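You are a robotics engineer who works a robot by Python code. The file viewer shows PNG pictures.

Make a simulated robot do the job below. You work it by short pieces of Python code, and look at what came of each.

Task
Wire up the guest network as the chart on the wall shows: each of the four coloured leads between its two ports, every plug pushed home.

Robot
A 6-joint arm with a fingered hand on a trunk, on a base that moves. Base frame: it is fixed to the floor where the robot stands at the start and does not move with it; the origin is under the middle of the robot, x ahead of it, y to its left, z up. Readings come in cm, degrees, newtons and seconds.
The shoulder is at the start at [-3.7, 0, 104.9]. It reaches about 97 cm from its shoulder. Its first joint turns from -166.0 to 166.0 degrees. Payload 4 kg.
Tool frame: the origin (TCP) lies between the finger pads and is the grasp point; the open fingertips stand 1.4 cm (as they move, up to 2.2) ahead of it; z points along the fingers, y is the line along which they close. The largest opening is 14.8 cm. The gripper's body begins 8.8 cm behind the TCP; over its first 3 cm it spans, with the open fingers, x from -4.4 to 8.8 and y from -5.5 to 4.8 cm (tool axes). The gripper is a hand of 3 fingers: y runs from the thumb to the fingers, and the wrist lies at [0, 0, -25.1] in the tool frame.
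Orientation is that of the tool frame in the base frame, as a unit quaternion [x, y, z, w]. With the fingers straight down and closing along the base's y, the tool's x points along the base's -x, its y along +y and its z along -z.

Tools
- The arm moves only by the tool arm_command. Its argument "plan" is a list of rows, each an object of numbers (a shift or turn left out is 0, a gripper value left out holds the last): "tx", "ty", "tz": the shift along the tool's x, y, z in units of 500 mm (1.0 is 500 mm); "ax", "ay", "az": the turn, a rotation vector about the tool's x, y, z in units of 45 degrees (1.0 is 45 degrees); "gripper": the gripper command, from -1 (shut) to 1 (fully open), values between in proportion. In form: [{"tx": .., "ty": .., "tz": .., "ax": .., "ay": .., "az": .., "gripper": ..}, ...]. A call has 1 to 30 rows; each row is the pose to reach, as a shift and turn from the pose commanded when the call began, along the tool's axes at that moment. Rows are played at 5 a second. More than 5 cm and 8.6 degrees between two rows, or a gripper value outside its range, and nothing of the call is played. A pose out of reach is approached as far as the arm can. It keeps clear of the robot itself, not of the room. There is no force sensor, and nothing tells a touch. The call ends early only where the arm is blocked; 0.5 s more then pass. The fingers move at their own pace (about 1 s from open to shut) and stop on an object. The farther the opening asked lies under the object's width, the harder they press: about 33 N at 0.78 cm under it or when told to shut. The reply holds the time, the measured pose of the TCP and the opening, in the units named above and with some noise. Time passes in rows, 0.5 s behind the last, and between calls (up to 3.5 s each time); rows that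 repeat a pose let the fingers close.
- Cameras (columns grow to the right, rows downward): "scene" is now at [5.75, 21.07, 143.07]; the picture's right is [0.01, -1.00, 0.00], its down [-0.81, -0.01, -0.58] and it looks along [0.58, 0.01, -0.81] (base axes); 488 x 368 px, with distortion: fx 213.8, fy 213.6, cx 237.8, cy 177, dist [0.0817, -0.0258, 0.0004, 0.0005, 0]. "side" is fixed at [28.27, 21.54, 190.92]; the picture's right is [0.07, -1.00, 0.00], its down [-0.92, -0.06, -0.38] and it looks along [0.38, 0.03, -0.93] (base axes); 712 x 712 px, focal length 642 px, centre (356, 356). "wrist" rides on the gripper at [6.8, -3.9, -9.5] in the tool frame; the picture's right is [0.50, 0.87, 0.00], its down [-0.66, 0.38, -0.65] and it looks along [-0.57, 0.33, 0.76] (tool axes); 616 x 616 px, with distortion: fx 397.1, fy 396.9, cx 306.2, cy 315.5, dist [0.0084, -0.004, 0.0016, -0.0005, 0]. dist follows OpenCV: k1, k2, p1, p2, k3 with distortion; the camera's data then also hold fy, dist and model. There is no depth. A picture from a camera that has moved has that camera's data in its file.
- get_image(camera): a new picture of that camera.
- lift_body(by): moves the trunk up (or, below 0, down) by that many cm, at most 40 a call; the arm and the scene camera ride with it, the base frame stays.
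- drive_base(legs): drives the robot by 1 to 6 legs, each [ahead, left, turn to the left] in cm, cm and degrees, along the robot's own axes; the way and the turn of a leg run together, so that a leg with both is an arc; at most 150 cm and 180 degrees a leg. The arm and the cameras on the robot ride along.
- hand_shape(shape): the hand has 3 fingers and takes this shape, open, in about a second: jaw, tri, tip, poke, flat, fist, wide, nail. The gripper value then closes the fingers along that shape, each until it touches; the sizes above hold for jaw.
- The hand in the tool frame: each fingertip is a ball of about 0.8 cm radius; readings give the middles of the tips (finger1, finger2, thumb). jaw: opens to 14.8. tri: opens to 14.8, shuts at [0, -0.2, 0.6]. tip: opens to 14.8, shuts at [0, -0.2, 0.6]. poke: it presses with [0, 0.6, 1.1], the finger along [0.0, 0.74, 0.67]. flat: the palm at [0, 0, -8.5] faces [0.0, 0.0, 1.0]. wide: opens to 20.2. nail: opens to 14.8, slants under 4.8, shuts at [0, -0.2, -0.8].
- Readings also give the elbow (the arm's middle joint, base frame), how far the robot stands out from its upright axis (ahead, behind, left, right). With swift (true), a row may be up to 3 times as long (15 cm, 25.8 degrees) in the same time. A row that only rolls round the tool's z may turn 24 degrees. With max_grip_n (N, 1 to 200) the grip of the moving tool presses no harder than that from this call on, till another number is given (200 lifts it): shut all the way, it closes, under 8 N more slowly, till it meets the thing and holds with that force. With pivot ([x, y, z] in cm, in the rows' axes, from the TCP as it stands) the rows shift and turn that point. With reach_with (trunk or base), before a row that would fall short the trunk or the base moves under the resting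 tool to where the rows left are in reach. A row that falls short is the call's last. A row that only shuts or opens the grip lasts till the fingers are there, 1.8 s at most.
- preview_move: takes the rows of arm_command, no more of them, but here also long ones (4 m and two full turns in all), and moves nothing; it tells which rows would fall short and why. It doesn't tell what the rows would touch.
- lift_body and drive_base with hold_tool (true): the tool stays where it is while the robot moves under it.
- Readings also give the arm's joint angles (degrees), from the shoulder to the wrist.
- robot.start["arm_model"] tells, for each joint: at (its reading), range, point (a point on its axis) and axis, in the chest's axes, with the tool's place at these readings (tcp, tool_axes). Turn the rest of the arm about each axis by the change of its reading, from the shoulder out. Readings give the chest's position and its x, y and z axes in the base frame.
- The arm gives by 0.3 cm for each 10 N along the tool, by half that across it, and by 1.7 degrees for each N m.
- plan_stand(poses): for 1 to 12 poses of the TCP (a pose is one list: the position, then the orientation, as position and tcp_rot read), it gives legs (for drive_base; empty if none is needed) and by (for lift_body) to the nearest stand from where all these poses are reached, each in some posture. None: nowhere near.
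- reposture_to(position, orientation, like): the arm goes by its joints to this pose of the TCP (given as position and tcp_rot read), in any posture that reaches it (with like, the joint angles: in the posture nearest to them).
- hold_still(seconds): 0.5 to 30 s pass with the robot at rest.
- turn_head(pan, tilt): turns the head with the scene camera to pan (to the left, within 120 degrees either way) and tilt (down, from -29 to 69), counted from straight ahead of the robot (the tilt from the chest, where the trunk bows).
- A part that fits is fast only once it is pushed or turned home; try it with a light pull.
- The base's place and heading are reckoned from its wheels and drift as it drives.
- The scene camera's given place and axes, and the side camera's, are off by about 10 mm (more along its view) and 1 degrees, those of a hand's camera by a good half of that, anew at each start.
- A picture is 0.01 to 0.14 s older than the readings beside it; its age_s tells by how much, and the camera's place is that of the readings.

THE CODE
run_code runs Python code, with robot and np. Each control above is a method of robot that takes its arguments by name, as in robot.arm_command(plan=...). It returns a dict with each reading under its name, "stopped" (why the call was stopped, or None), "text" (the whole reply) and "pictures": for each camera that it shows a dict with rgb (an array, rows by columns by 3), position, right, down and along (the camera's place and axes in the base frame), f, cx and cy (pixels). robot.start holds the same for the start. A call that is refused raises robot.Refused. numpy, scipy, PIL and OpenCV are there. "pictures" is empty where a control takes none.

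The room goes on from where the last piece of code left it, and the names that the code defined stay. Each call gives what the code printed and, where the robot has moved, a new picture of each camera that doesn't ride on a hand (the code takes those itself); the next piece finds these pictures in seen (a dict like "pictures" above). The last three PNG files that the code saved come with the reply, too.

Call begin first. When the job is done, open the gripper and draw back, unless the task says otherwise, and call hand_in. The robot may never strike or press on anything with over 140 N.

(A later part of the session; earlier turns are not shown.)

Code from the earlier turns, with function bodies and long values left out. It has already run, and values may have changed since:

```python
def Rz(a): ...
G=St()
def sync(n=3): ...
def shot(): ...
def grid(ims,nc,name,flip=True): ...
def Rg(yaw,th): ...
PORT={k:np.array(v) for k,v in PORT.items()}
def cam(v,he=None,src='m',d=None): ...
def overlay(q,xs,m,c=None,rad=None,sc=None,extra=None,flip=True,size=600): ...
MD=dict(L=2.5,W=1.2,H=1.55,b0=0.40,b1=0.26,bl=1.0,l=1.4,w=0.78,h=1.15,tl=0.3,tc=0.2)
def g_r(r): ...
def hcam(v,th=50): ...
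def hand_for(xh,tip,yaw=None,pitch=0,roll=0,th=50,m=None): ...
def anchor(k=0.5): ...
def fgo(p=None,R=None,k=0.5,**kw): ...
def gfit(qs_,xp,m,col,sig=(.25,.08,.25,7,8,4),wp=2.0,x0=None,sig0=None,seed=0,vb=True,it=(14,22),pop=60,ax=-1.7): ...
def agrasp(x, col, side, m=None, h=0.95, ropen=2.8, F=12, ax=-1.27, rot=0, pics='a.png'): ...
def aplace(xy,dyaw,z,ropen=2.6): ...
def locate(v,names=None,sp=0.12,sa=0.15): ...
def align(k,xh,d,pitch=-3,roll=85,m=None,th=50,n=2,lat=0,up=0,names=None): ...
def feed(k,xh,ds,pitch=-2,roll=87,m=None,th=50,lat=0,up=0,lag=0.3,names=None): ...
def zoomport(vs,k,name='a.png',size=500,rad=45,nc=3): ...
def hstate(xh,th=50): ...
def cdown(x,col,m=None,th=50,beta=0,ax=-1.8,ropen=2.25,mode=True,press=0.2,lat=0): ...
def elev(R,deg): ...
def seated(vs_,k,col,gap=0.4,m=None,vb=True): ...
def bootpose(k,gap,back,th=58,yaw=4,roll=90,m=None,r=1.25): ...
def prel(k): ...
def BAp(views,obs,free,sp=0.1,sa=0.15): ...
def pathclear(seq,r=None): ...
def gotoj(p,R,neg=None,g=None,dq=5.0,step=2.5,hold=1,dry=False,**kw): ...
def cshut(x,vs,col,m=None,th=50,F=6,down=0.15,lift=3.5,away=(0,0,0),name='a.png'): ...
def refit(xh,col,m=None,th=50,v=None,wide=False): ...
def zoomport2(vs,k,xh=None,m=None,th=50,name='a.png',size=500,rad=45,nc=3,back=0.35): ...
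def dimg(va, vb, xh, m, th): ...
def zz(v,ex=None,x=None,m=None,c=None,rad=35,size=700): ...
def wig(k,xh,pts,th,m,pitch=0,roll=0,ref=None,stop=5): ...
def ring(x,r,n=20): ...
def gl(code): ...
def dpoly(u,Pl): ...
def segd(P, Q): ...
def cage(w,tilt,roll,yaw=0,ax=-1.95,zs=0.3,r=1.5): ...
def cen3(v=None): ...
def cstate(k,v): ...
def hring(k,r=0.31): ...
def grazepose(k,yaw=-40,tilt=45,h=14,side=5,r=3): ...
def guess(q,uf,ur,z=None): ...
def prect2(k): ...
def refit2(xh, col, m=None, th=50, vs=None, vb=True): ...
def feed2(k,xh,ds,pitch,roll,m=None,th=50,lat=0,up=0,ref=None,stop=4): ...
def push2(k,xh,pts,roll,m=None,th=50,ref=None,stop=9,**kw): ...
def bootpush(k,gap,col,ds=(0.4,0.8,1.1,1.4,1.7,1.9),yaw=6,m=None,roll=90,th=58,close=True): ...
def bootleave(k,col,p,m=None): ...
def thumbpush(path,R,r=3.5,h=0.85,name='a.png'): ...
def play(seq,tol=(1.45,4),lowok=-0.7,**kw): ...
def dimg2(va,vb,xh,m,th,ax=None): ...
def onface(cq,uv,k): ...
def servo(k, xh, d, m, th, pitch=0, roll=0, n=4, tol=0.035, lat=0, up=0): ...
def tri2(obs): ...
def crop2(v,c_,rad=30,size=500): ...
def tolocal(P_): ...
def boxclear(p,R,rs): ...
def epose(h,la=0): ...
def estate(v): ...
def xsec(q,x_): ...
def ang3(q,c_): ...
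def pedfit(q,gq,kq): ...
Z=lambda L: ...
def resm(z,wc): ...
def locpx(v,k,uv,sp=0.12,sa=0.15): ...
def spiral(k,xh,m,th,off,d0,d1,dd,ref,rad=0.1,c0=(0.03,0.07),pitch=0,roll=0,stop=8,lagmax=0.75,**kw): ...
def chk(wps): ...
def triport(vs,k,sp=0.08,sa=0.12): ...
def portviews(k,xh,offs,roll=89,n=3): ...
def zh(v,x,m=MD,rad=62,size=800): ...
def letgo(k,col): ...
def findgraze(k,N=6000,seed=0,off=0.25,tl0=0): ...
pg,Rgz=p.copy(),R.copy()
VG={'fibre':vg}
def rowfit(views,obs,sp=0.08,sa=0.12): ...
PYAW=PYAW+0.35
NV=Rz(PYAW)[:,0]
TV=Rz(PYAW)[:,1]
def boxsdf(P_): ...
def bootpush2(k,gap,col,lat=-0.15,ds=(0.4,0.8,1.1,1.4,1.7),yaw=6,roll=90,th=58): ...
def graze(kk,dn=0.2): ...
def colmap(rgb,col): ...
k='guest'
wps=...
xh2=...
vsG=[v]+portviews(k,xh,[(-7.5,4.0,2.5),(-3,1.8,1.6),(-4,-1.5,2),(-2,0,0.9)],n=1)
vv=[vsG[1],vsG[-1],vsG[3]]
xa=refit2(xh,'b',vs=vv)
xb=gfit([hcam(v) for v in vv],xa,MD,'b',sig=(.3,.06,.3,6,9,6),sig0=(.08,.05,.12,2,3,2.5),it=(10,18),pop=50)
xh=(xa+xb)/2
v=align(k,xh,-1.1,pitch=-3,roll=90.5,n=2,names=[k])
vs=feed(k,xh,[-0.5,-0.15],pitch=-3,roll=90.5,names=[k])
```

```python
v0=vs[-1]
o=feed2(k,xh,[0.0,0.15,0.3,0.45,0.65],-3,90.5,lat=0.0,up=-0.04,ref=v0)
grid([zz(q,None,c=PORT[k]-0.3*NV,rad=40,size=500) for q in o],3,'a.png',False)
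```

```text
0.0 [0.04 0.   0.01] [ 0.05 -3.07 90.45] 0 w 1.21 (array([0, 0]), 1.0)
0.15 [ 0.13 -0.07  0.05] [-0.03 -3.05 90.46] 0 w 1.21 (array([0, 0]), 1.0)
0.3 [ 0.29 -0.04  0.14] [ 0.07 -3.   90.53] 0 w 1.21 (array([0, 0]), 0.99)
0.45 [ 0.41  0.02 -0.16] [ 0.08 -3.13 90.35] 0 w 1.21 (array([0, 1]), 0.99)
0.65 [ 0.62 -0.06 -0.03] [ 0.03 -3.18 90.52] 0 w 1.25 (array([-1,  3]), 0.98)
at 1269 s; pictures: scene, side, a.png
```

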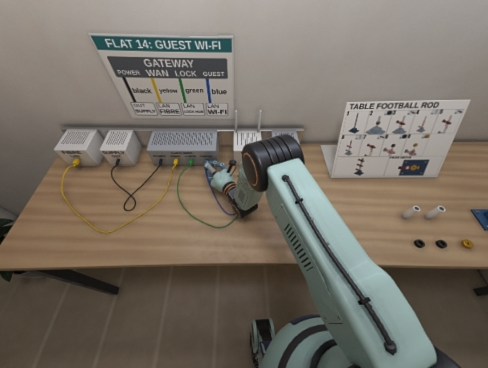

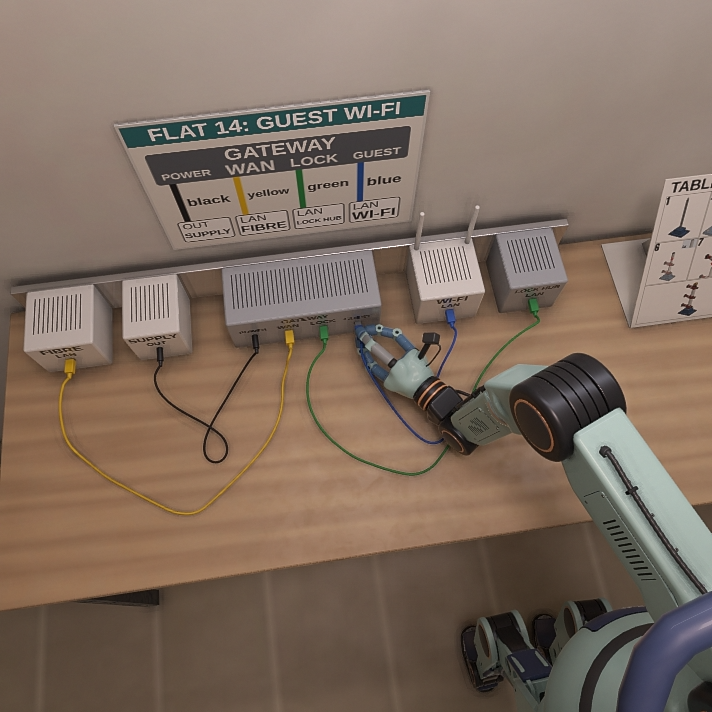

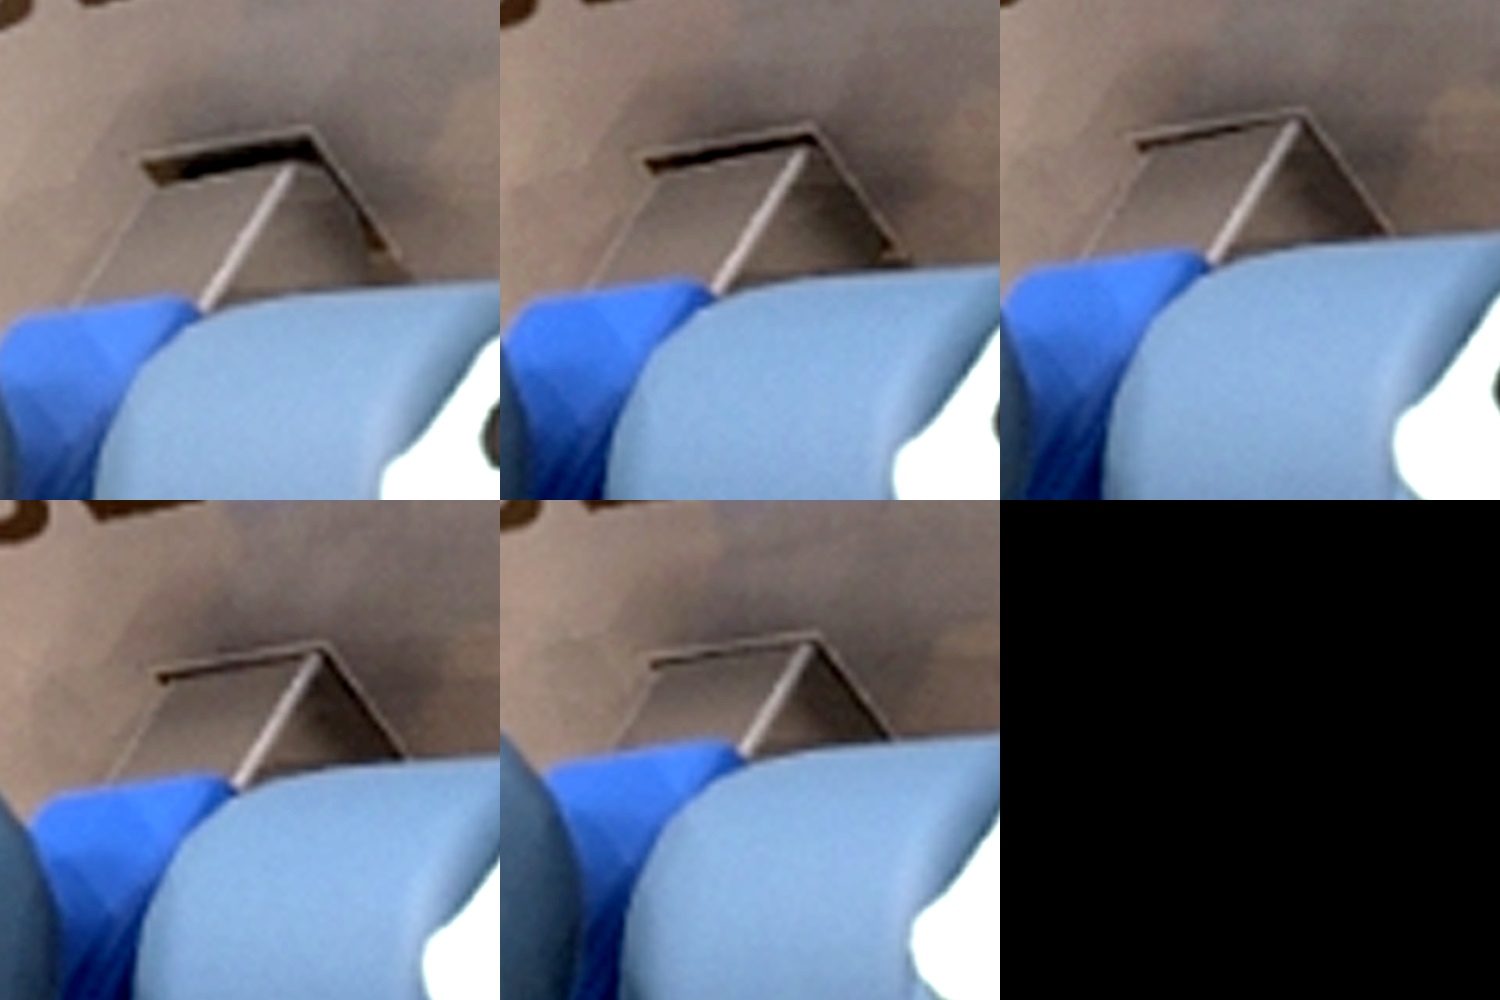

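```python
o=push2(k,xh,[(0.75,0,-0.07,-2.3),(0.95,0,-0.07,-2),(1.15,0,-0.07,-2),(1.4,0,-0.07,-2),(1.1,0,-0.07,-2)],90.7,ref=v0,max_grip_n=12,stop=12)
grid([zz(q,None,c=PORT[k]-0.8*NV,rad=60,size=500) for q in o],3,'a.png',False)
```

```text
(0.75, 0, -0.07, -2.3) [ 0.57 -0.08  0.03] [ 0.07 -1.94 91.02] 0 w 1.09 (array([-1,  5]), 0.97)
(0.95, 0, -0.07, -2) [ 0.83 -0.16  0.07] [ 0.04 -2.05 91.03] 0 w 1.04 (array([0, 4]), 0.97)
(1.15, 0, -0.07, -2) [ 1.01 -0.19 -0.  ] [ 0.06 -2.02 91.01] 0 w 1.09 (array([0, 5]), 0.96)
(1.4, 0, -0.07, -2) [ 1.17 -0.42  0.06] [ 0.15 -2.03 90.96] 0 w 1.1 (array([-1,  7]), 0.92)
(1.1, 0, -0.07, -2) [ 1.03 -0.22 -0.01] [-0.04 -2.01 91.03] 0 w 1.09 (array([-1,  6]), 0.9)
at 1273 s; pictures: scene, side, a.png
```

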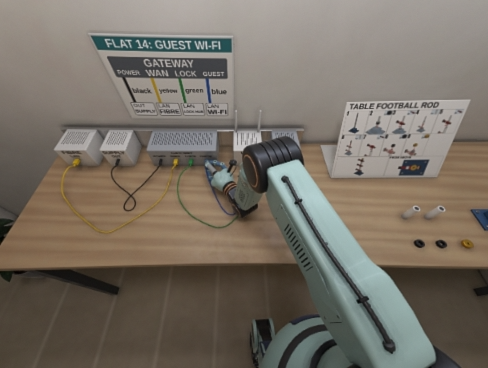

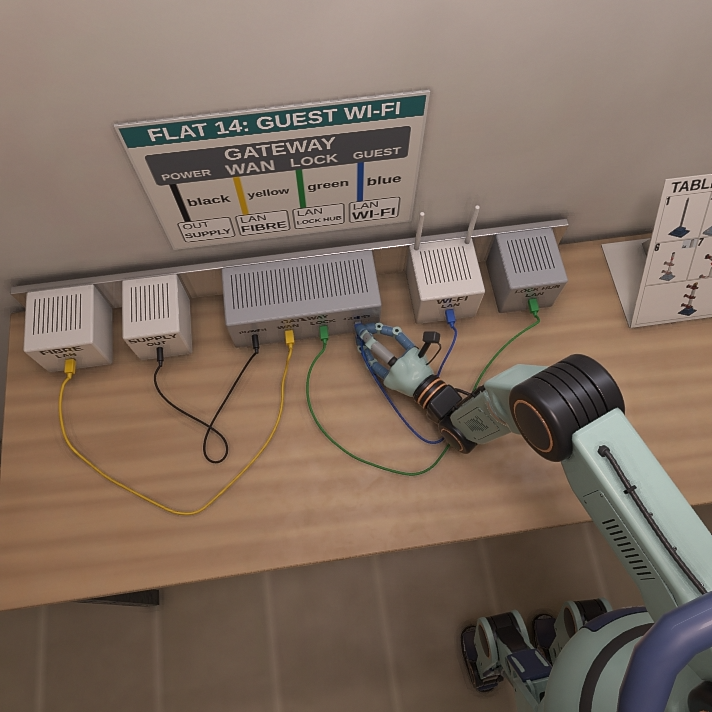

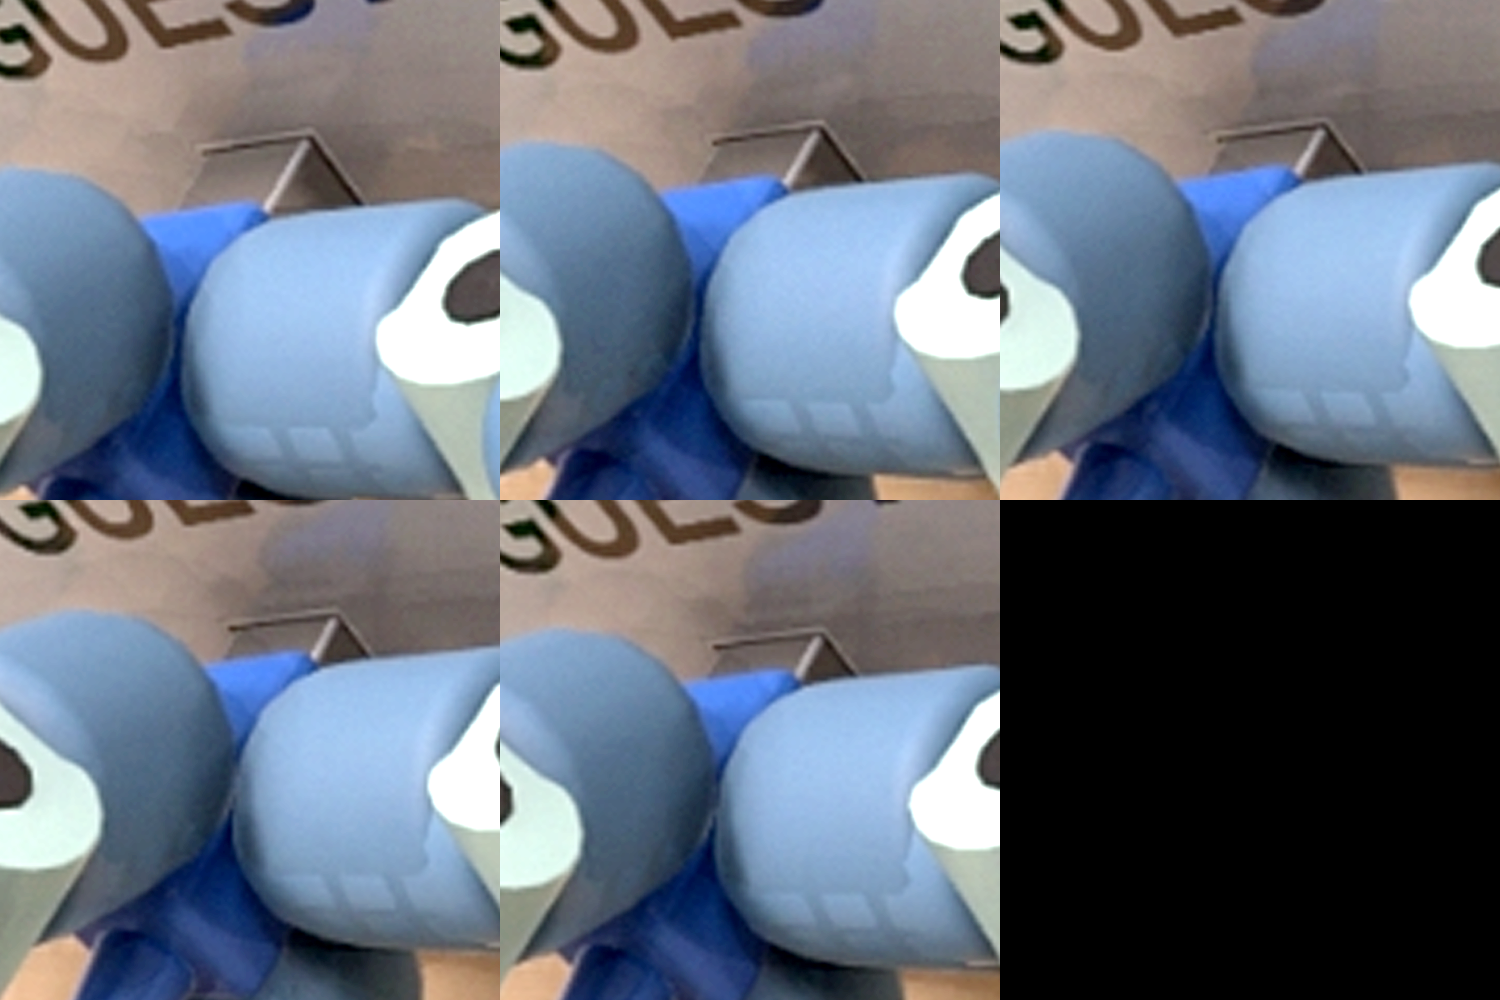

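```python
gap,xs_=letgo(k,'b')
```

```text
guest gap 0.42 off [-0.03 -0.06] ang [-0.09 -1.39 89.59]
guest gap 0.58 off [0.05 0.09] ang [-0.92 -0.64 89.59]
at 1276 s; pictures: scene, side, a.png
```

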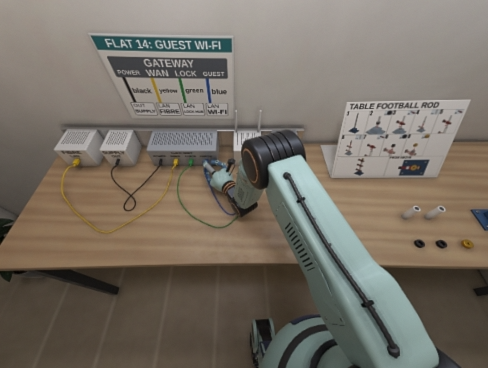

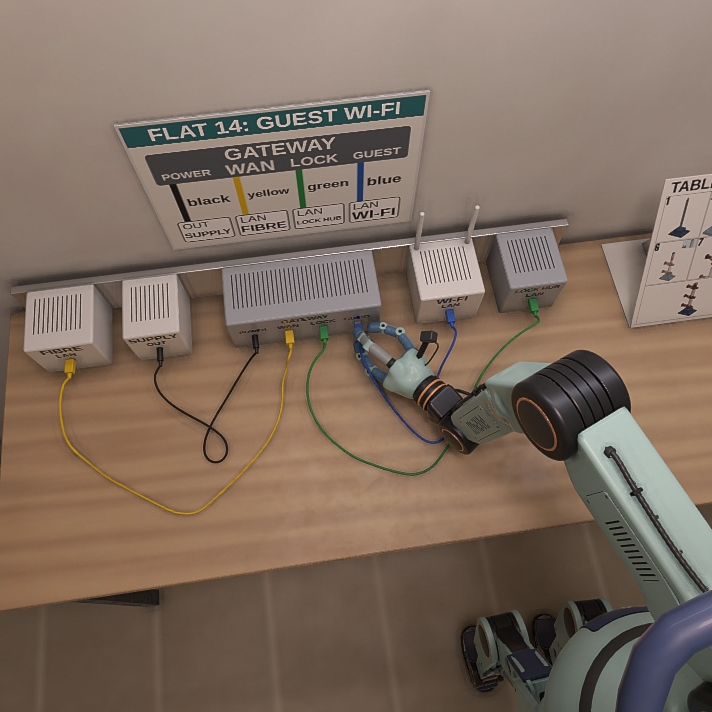

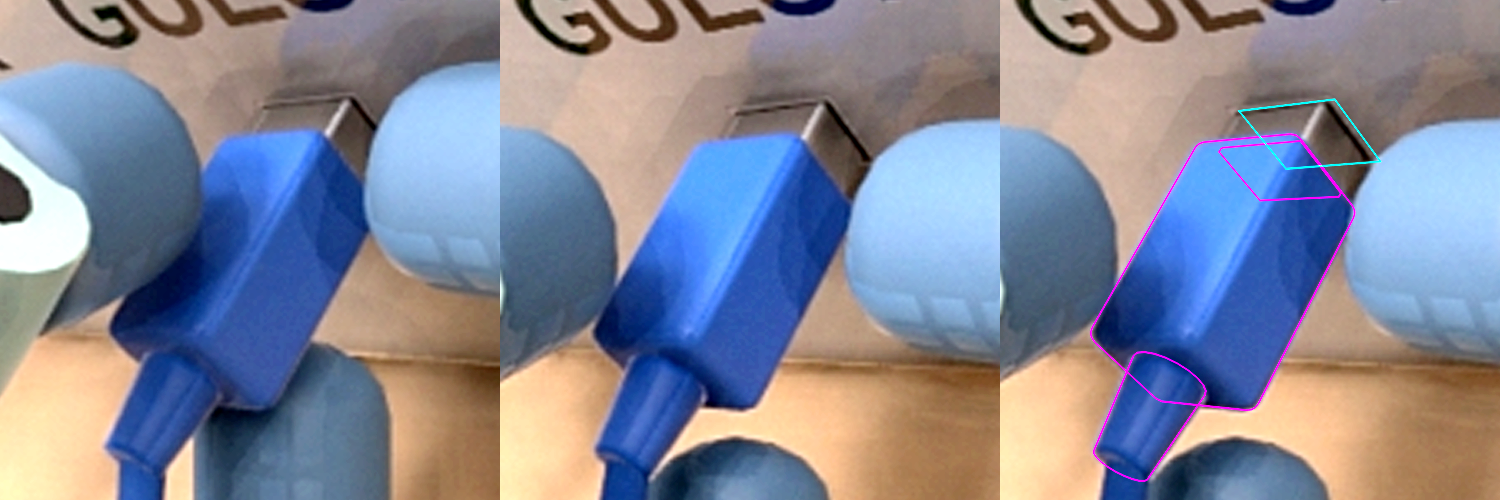

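```python
pb,vs=bootpush2(k,0.5,'b',lat=-0.25,ds=(0.4,0.8,1.1,1.4,1.7))
grid([zz(q,None,c=PORT[k]-1.8*NV,rad=80,size=450) for q in vs],4,'a.png',False)
```

```text
(2.16, 0, 0.18, 6) (1.69, 0, -0.38, 6)
off [ 0.01  0.06 -0.02] []
w 0.06 [-0.09 -0.3   0.03]
0.4 [ 0.18 -0.11 -0.13] lag 0.22 w 0.1 0
0.8 [ 0.42 -0.07 -0.1 ] lag 0.38 w 0.13 0
1.1 [ 0.64 -0.07 -0.17] lag 0.46 w 0.13 0
1.4 [ 0.75 -0.19  0.05] lag 0.65 w 0.14 0
1.7 [ 0.71 -0.19 -0.01] lag 0.99 w 0.15 0
at 1285 s; pictures: scene, side, a.png
```

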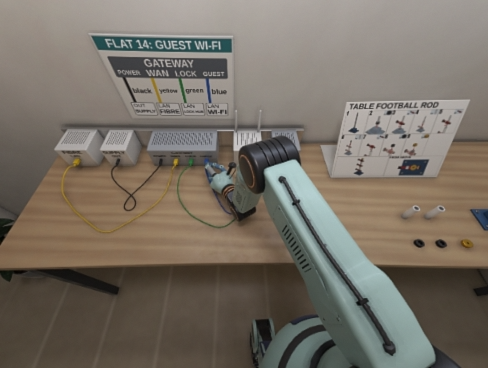

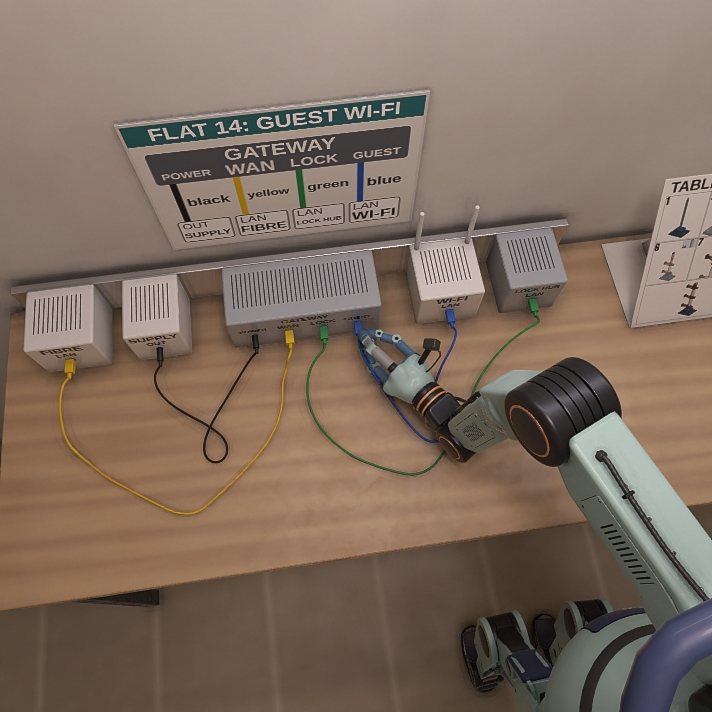

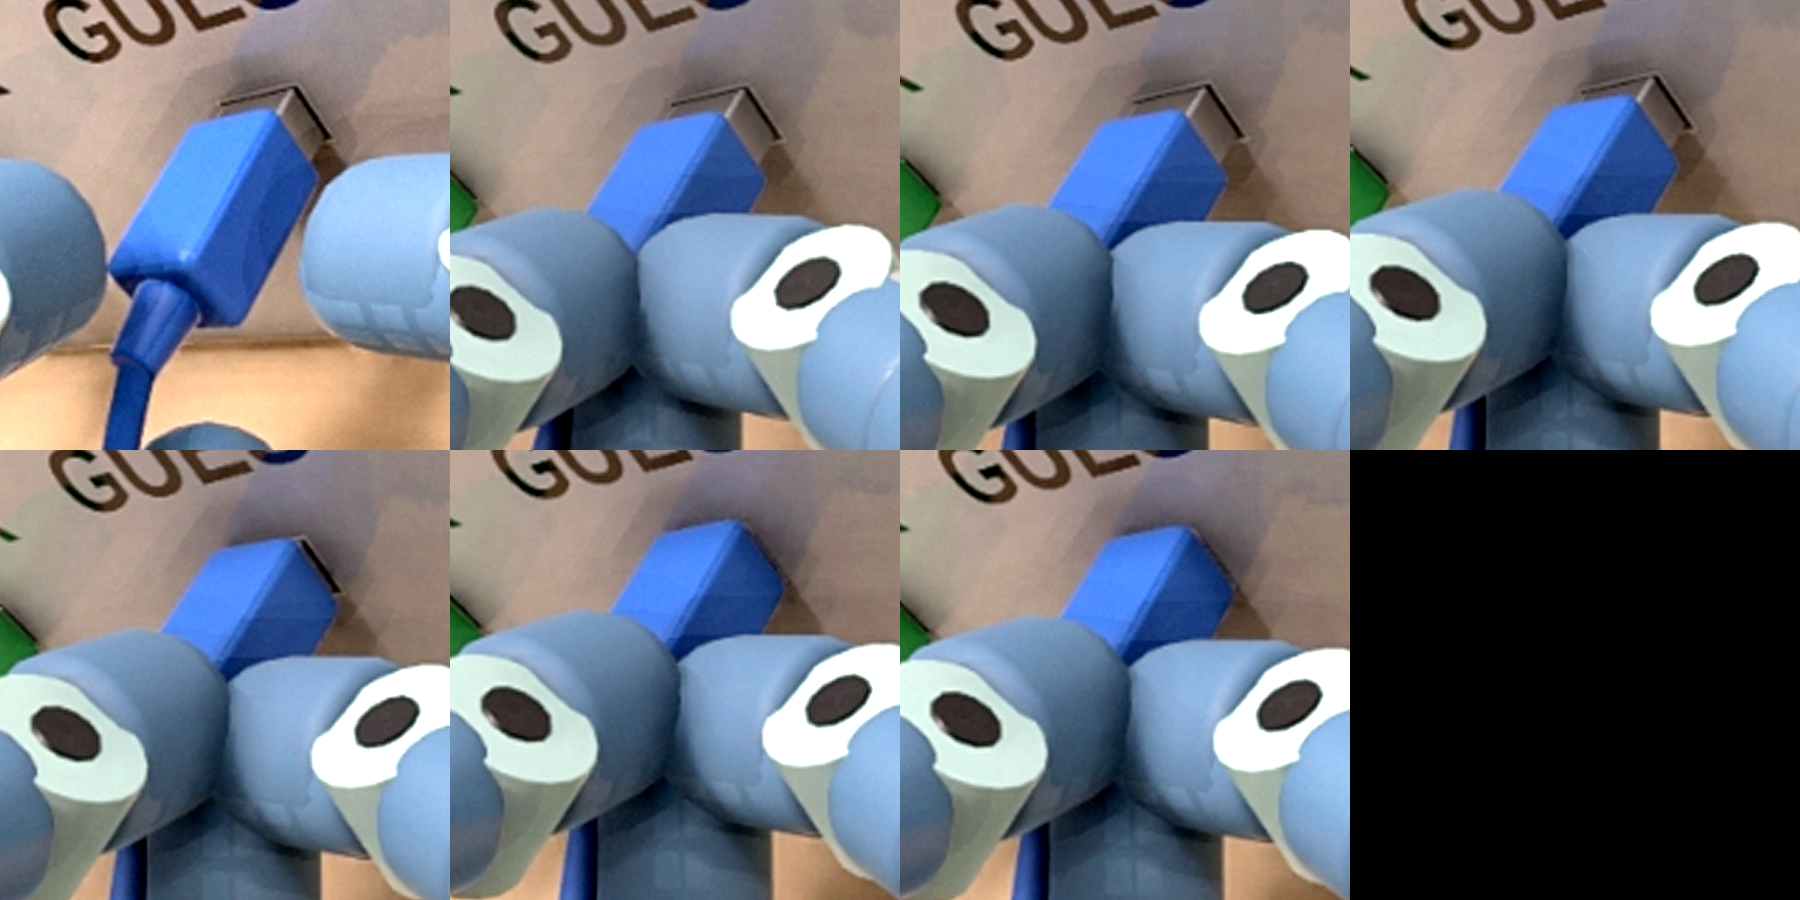

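```python
gap=bootleave(k,'b',pb+0.15*NV)
```

```text
unload [-0.16 -0.24 -0.16]
guest gap -0.01 off [0.09 0.07] ang [-1.06 -0.48 89.66]
guest gap -0.11 off [0.06 0.08] ang [-1.19 -0.99 89.7 ]
guest gap -0.08 off [0.11 0.05] ang [-2.08  0.27 88.99]
at 1290 s; pictures: scene, side, a.png
```

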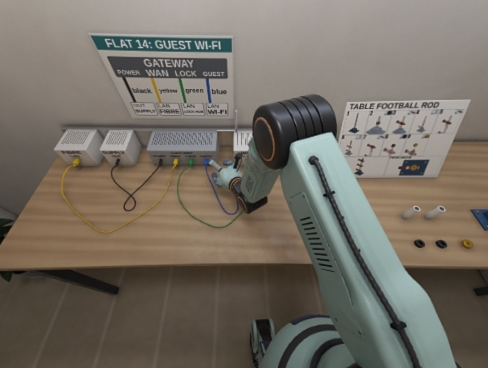

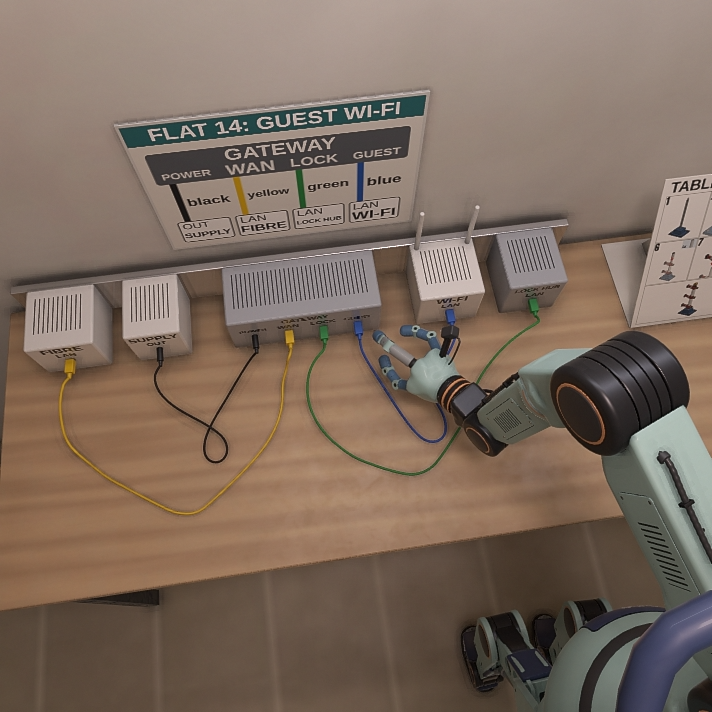

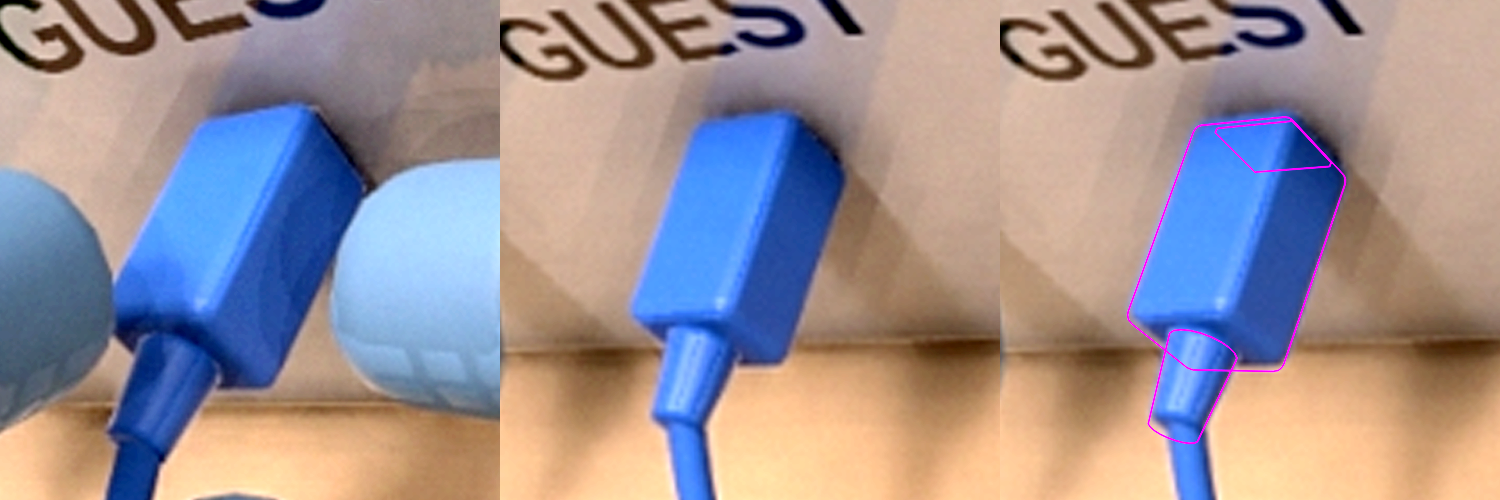

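```python
fgo(G.p+[-5,0,6],step=1.5,v=False)
fgo((70,0,94),Rg(20,45),step=2.5,astep=6)
gotoj((70,0,94),Rgz,neg=False); anchor(0.7)
for kk in('guest','lock','wifi','hub'): VG[kk]=graze(kk)
grid([zz(VG[kk],None,c=PORT[kk]-0.7*NV,size=480,rad=40) for kk in('lock','guest','wifi','hub')],4,'a.png',False)
```

```text
at [70.05  0.05 94.21] err [0.05 0.05 0.21] ang 0.29 w 5.39 q [-28.3, 32.8, 0.0, 120.3, 18.5, -24.1, 46.4]
at [70.07 -0.03 94.08] err [ 0.07 -0.03  0.08] ang 0.25 w 5.41 q [-28.3, 37.9, 0.0, 91.6, -12.6, 36.2, 156.5]
(2.74, 1, 7.09, 4)
guest [-0.44 -3.22 15.14]
(2.7, 1, 7.14, 4)
lock [-0.49 -3.11 15.04]
(2.67, 1, 7.11, 4)
wifi [-0.49 -3.2  15.06]
(2.67, 1, 7.11, 4)
hub [-0.27 -3.06 15.19]
at 1316 s; pictures: scene, side, a.png
```

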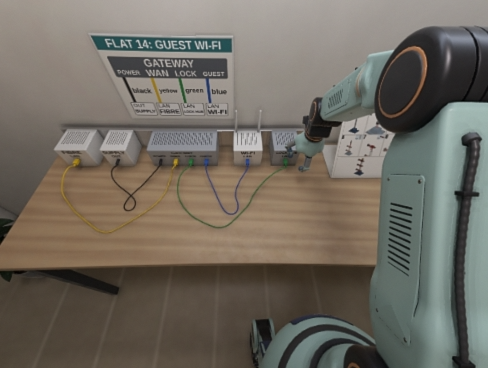

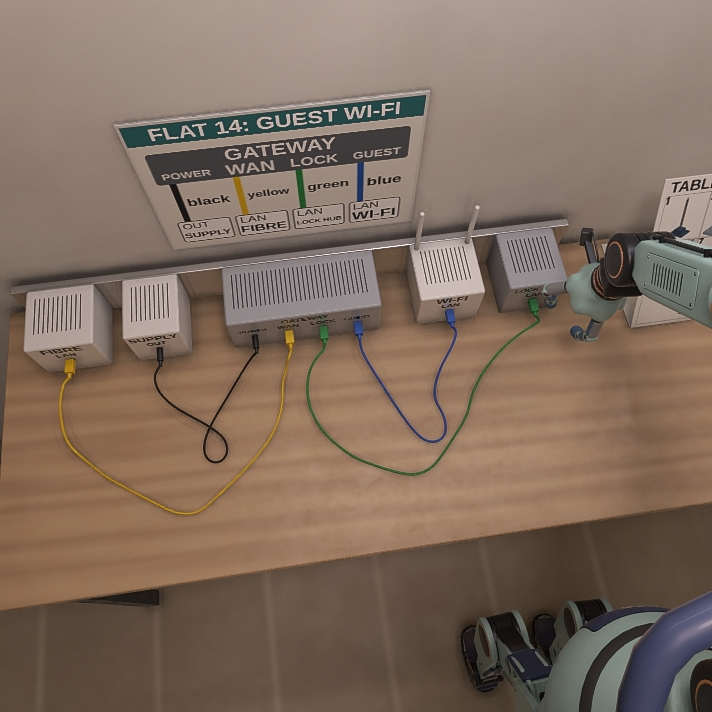

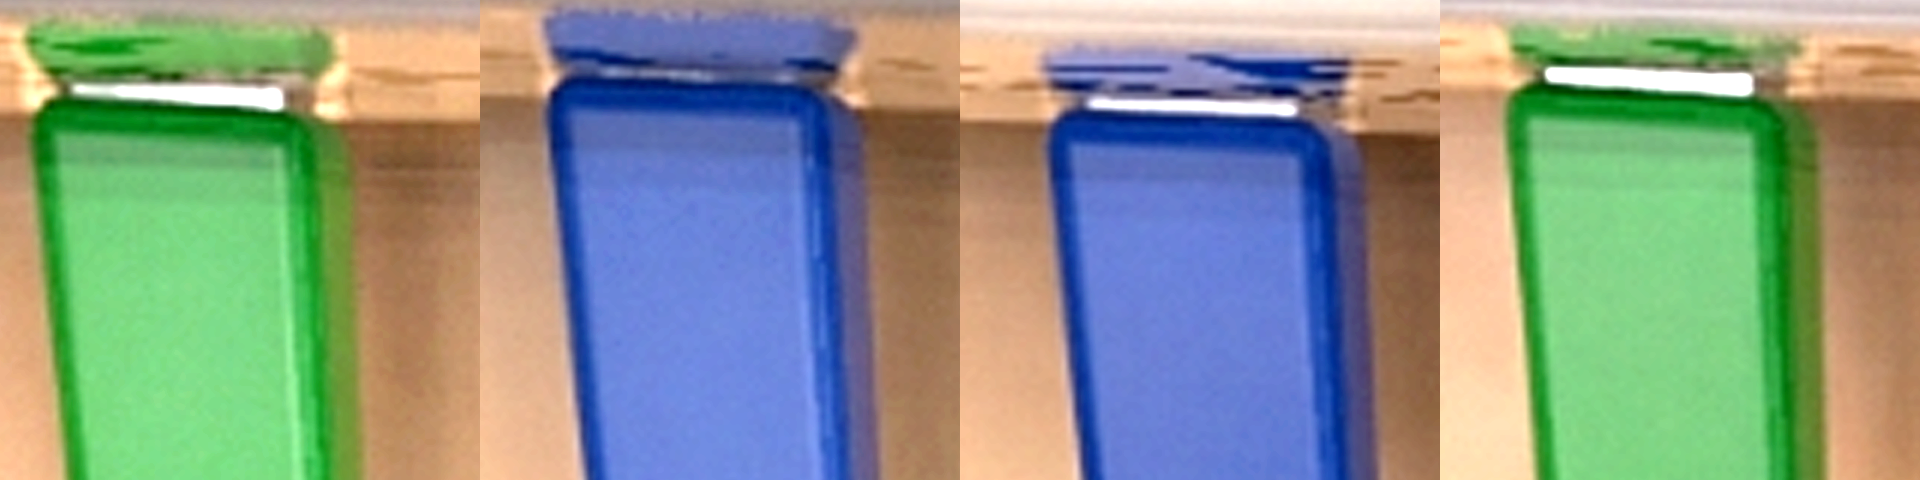

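```python
fgo((68,-20,96),Rg(-20,0),step=2.5,v=False); fgo((62,-12,96),Rg(-20,0),step=2.5,hold=1)
r=robot.drive_base(legs=[[0.3,40,0]]); print(r['stopped'],r['text']); sync(); print(G.p)
```

```text
at [ 61.95 -12.    95.97] err [-0.05 -0.   -0.03] ang 0.17 w 5.41 q [-17.7, 26.3, 0.0, 108.3, -2.5, 39.9, 99.1]
None t: 1322.7
position: [54.63, 41.73, 95.94]
tcp_rot: [0.98, 0.199, 0.001, -0.002]
grip_width: 5.41
shape: jaw
fingertips: [[3.02, 1.85, 0.64], [-3.02, 1.81, 0.59], [0.0, -3.5, 0.64]]
joint angles: [-17.6, 26.4, 0.0, 108.2, -2.4, 39.9, 99.0]
elbow: [33.44, 28.63, 145.26]
trunk travel left (down, up): [-30.0, 1.7]
robot x, y, heading: [14.64, 18.18, 12.4]
stands out: [53.0, 26.0, 33.6, 26.0]
chest position: [10.0, 17.18, 115.58]
chest axes: [[0.9711, 0.217, -0.099], [-0.2181, 0.9759, -0.0008], [0.0965, 0.0224, 0.9951]]
head pan, tilt: [0.0, 54.6]
[62.13 29.29 95.96]
at 1324 s; pictures: scene, side
```

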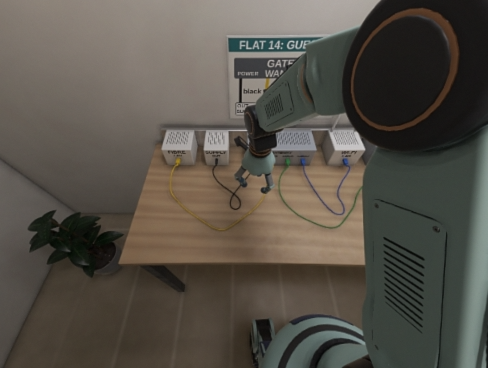

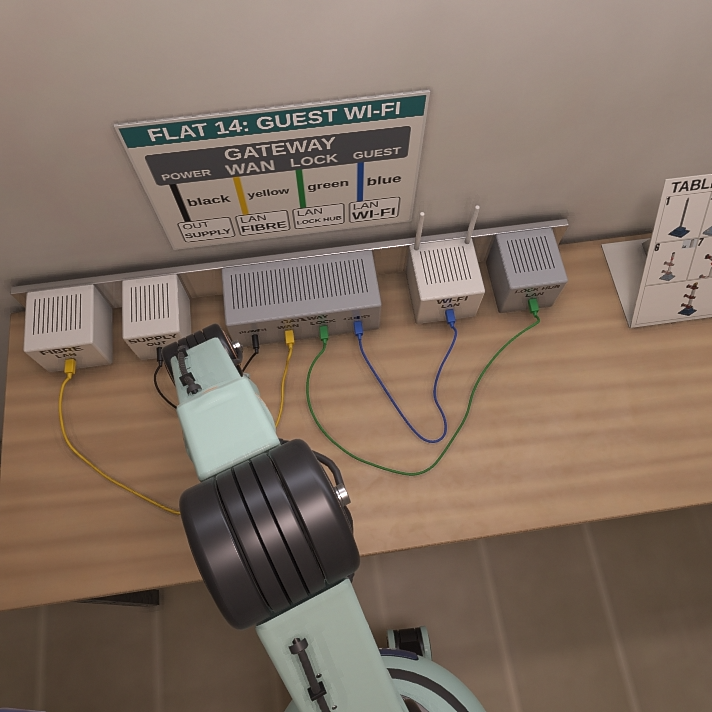

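```python
fgo((68,25,95),Rgz,step=2.5,v=False)
va=graze('wan',-0.8); fgo((72,50,94),step=2.5,v=False); vb=graze('fibre',-0.8)
def fitseated(vs_,k,col,x0=None,s=0.5,m=None):
    m=dict(m or MD); m.update(l=0.06,tl=0.01,tc=0.005)
    x0=np.r_[PORT[k]-0.05*NV,PYAW,0,0 if m.get('round') else 90] if x0 is None else x0
    return gfit([cam(v) for v in vs_],x0,m,col,sig=(s,s,.08,2.5,2,0 if m.get('round') else 2),wp=1,it=(14,12),pop=60,ax=0),m
xw,mm=fitseated([va],'wan','y'); xf,mm=fitseated([vb],'fibre','y')
print(xw[:3]-PORT['wan'],xf[:3]-PORT['fibre'])
grid([zz(va,None,xw,mm,c=PORT['wan']-1.5*NV,size=600,rad=80),zz(vb,None,xf,mm,c=PORT['fibre']-1.5*NV,size=600,rad=80)],2,'a.png',False)
```

```text
(3.69, 1, 7.14, 4)
wan [-1.54 -3.26 15.13]
(3.96, 1, 7.11, 4)
fibre [-1.28 -3.13 15.21]
gfit [82.53 20.2  82.75 -1.4   0.01 88.76] tip [82.59 20.2  82.75] score 558.7
gfit [82.83 60.05 82.81 -3.77  1.11 89.64] tip [82.89 60.04 82.81] score 524.9
[-0.14  0.85 -0.08] [-0.12  0.77  0.01]
at 1336 s; pictures: scene, side, a.png
```

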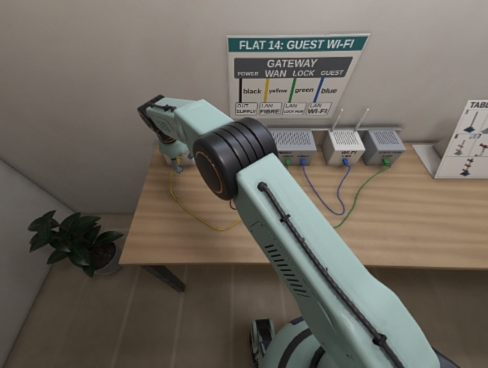

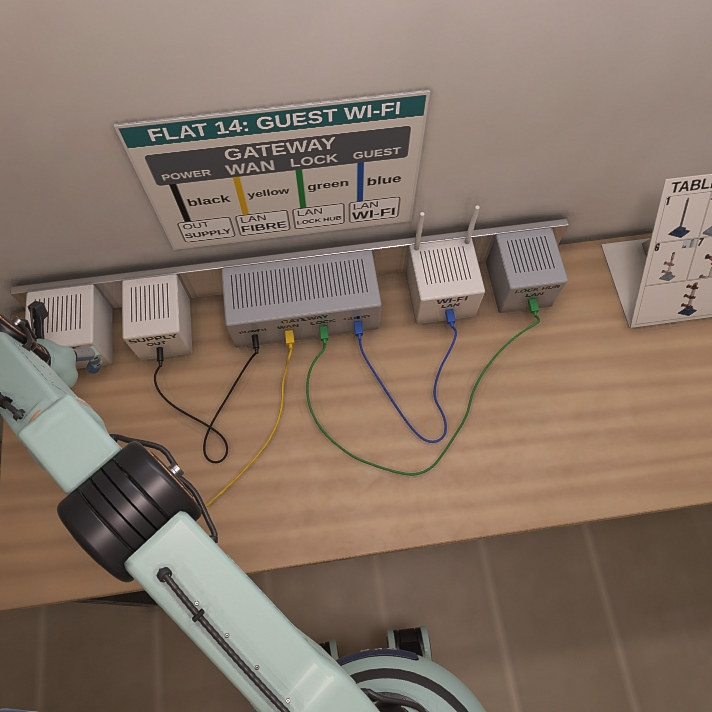

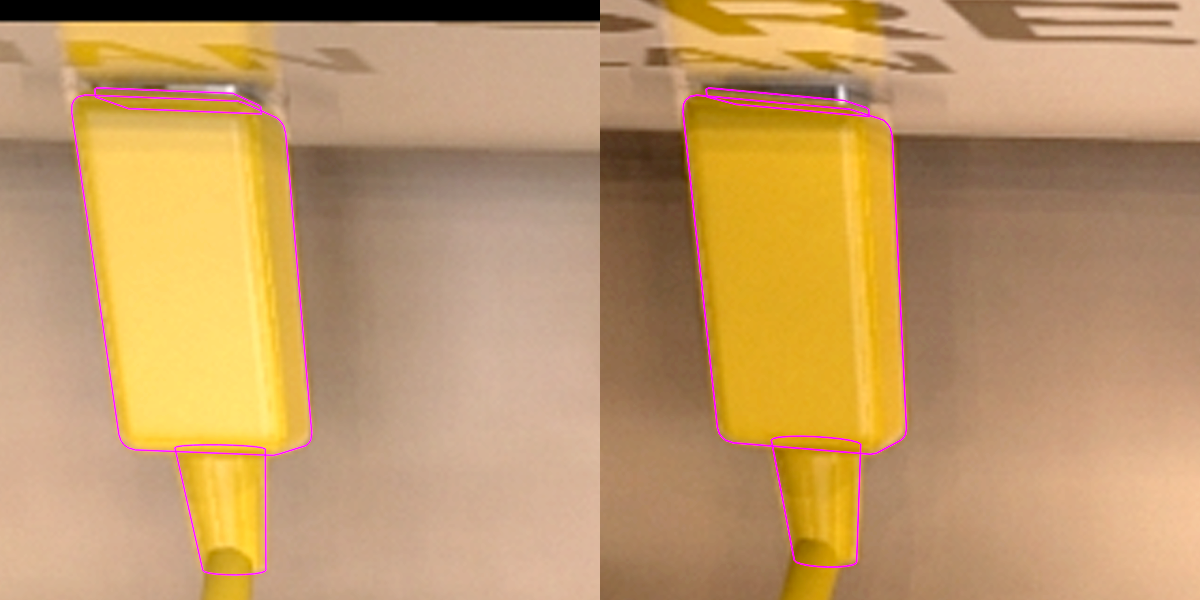

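```python
for kk in PORT: PORT[kk]=PORT[kk]+[-0.07,0.78,0]
PORT['fibre']=np.array([82.89,59.98,82.78]); O_=PORT['wan'].copy(); k='fibre'
p,R=bootpose(k,0.06,0.95,yaw=6,roll=90,th=58); p=p+[0,0,0.12]-0.25*TV
pA=p-2.4*NV-3.6*TV+[0,0,3.0]; RA=elev(R,14)
fgo((70,52,95),step=2.5,v=False)
gotoj(pA+[-2,0,6],elev(R,22),neg=True,dry=True)
gotoj(pA+[-2,0,6],elev(R,22),neg=True,g=g_r(3.2)); anchor(0.7)
fgo(pA,RA,step=1.2,astep=4,hold=2); v1=shot()
x1,mm=fitseated([v1],k,'y',s=0.3); print(Rz(PYAW).T@(x1[:3]-PORT[k]))
grid([v1['rgb'],zz(v1,None,x1,mm,c=PORT[k]-1.5*NV,size=616,rad=70)],2,'a.png',False)
```

```text
q0 [-37.44  45.38   0.    75.44 -13.55  46.72 165.59] q1 [-35.7   49.64   0.   104.13   8.44 -41.8  146.02] low 9.7 front -9.2 tilt [13. 15. 18. 21. 24. 27. 30. 33. 36. 39. 42. 45. 48. 51. 54. 57. 60. 63.] dir [14. 23. 29. 33. 35. 37. 38. 38. 38. 38. 38. 37. 36. 35. 34. 33. 32. 31.]
at [74.86 55.41 91.95] err [0.11 0.02 0.03] ang 0.18 w 4.81 q [-35.6, 49.7, 0.0, 103.9, 8.0, -41.5, 146.3]
at [76.83 55.52 85.96] err [0.08 0.13 0.04] ang 0.28 w 4.81 q [-33.8, 62.7, 0.0, 96.5, 4.2, -55.2, 148.5]
gfit [82.73 60.16 82.8  -2.08 -0.52 89.81] tip [82.79 60.15 82.8 ] score 361.8
[-0.16  0.17  0.02]
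at 1344 s; pictures: scene, side, a.png
```

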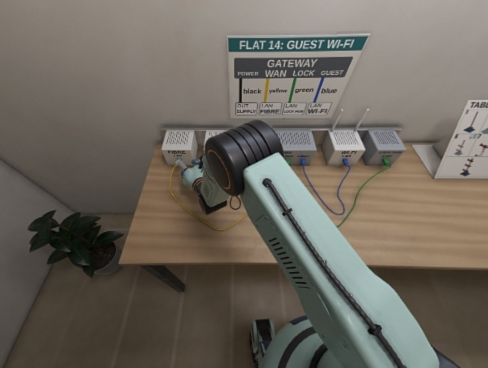

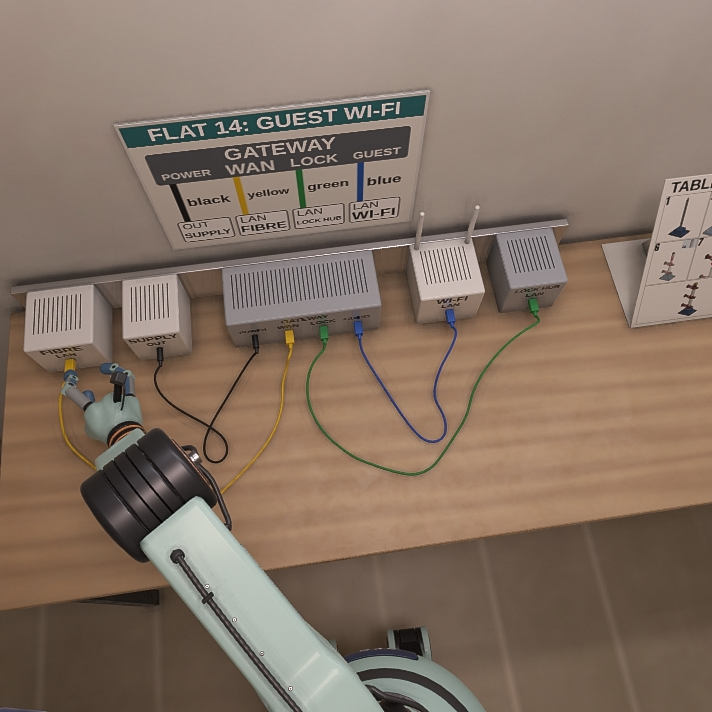

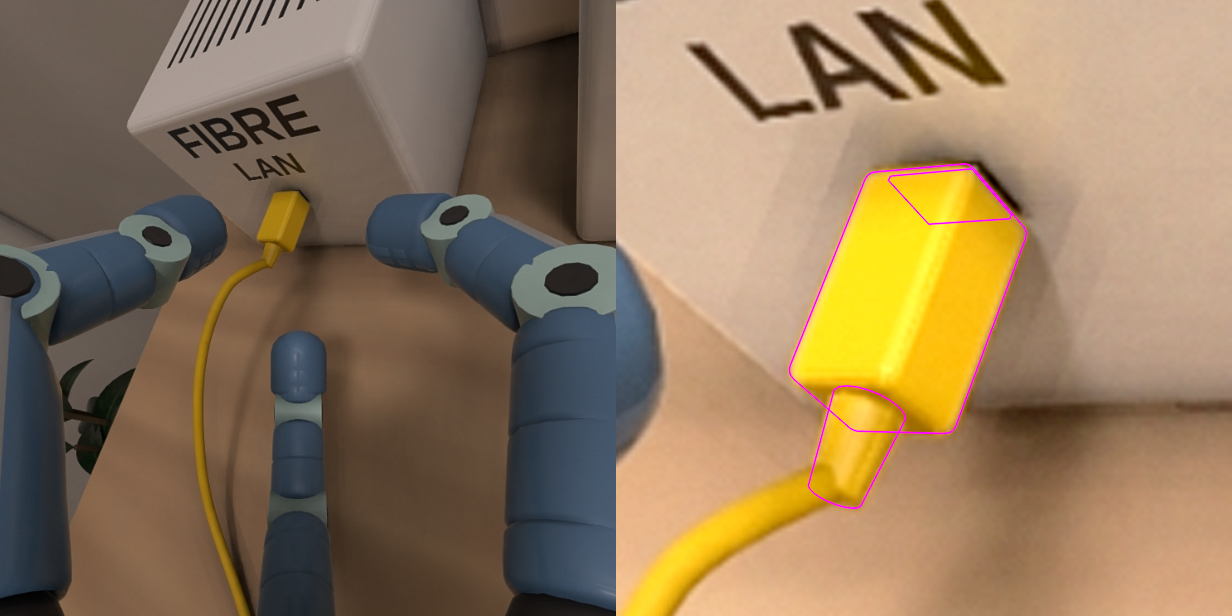

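```python
PORT['fibre']=np.array([82.83,60.04,82.79])
p,R=bootpose(k,0.06,0.95,yaw=6,roll=90,th=58); p=p+[0,0,0.12]-0.25*TV
fgo(p-2.0*NV-2.8*TV+[0,0,0.7],elev(R,9),g=g_r(2.2),step=0.8,astep=3,v=False)
fgo(p-0.5*NV-0.7*TV+[0,0,0.15],elev(R,4),step=0.6,astep=3,hold=1,v=False); v2=shot()
x2,mm=fitseated([v2],k,'y',s=0.3); print(Rz(PYAW).T@(x2[:3]-PORT[k]))
grid([v2['rgb'],zz(v2,None,x2,mm,c=PORT[k]-1.5*NV,size=616,rad=80)],2,'a.png',False)
```

```text
gfit [82.82 60.19 82.75 -2.46  0.39 89.59] tip [82.88 60.18 82.75] score 443.9
[-0.01  0.15 -0.04]
at 1346 s; pictures: scene, side, a.png
```

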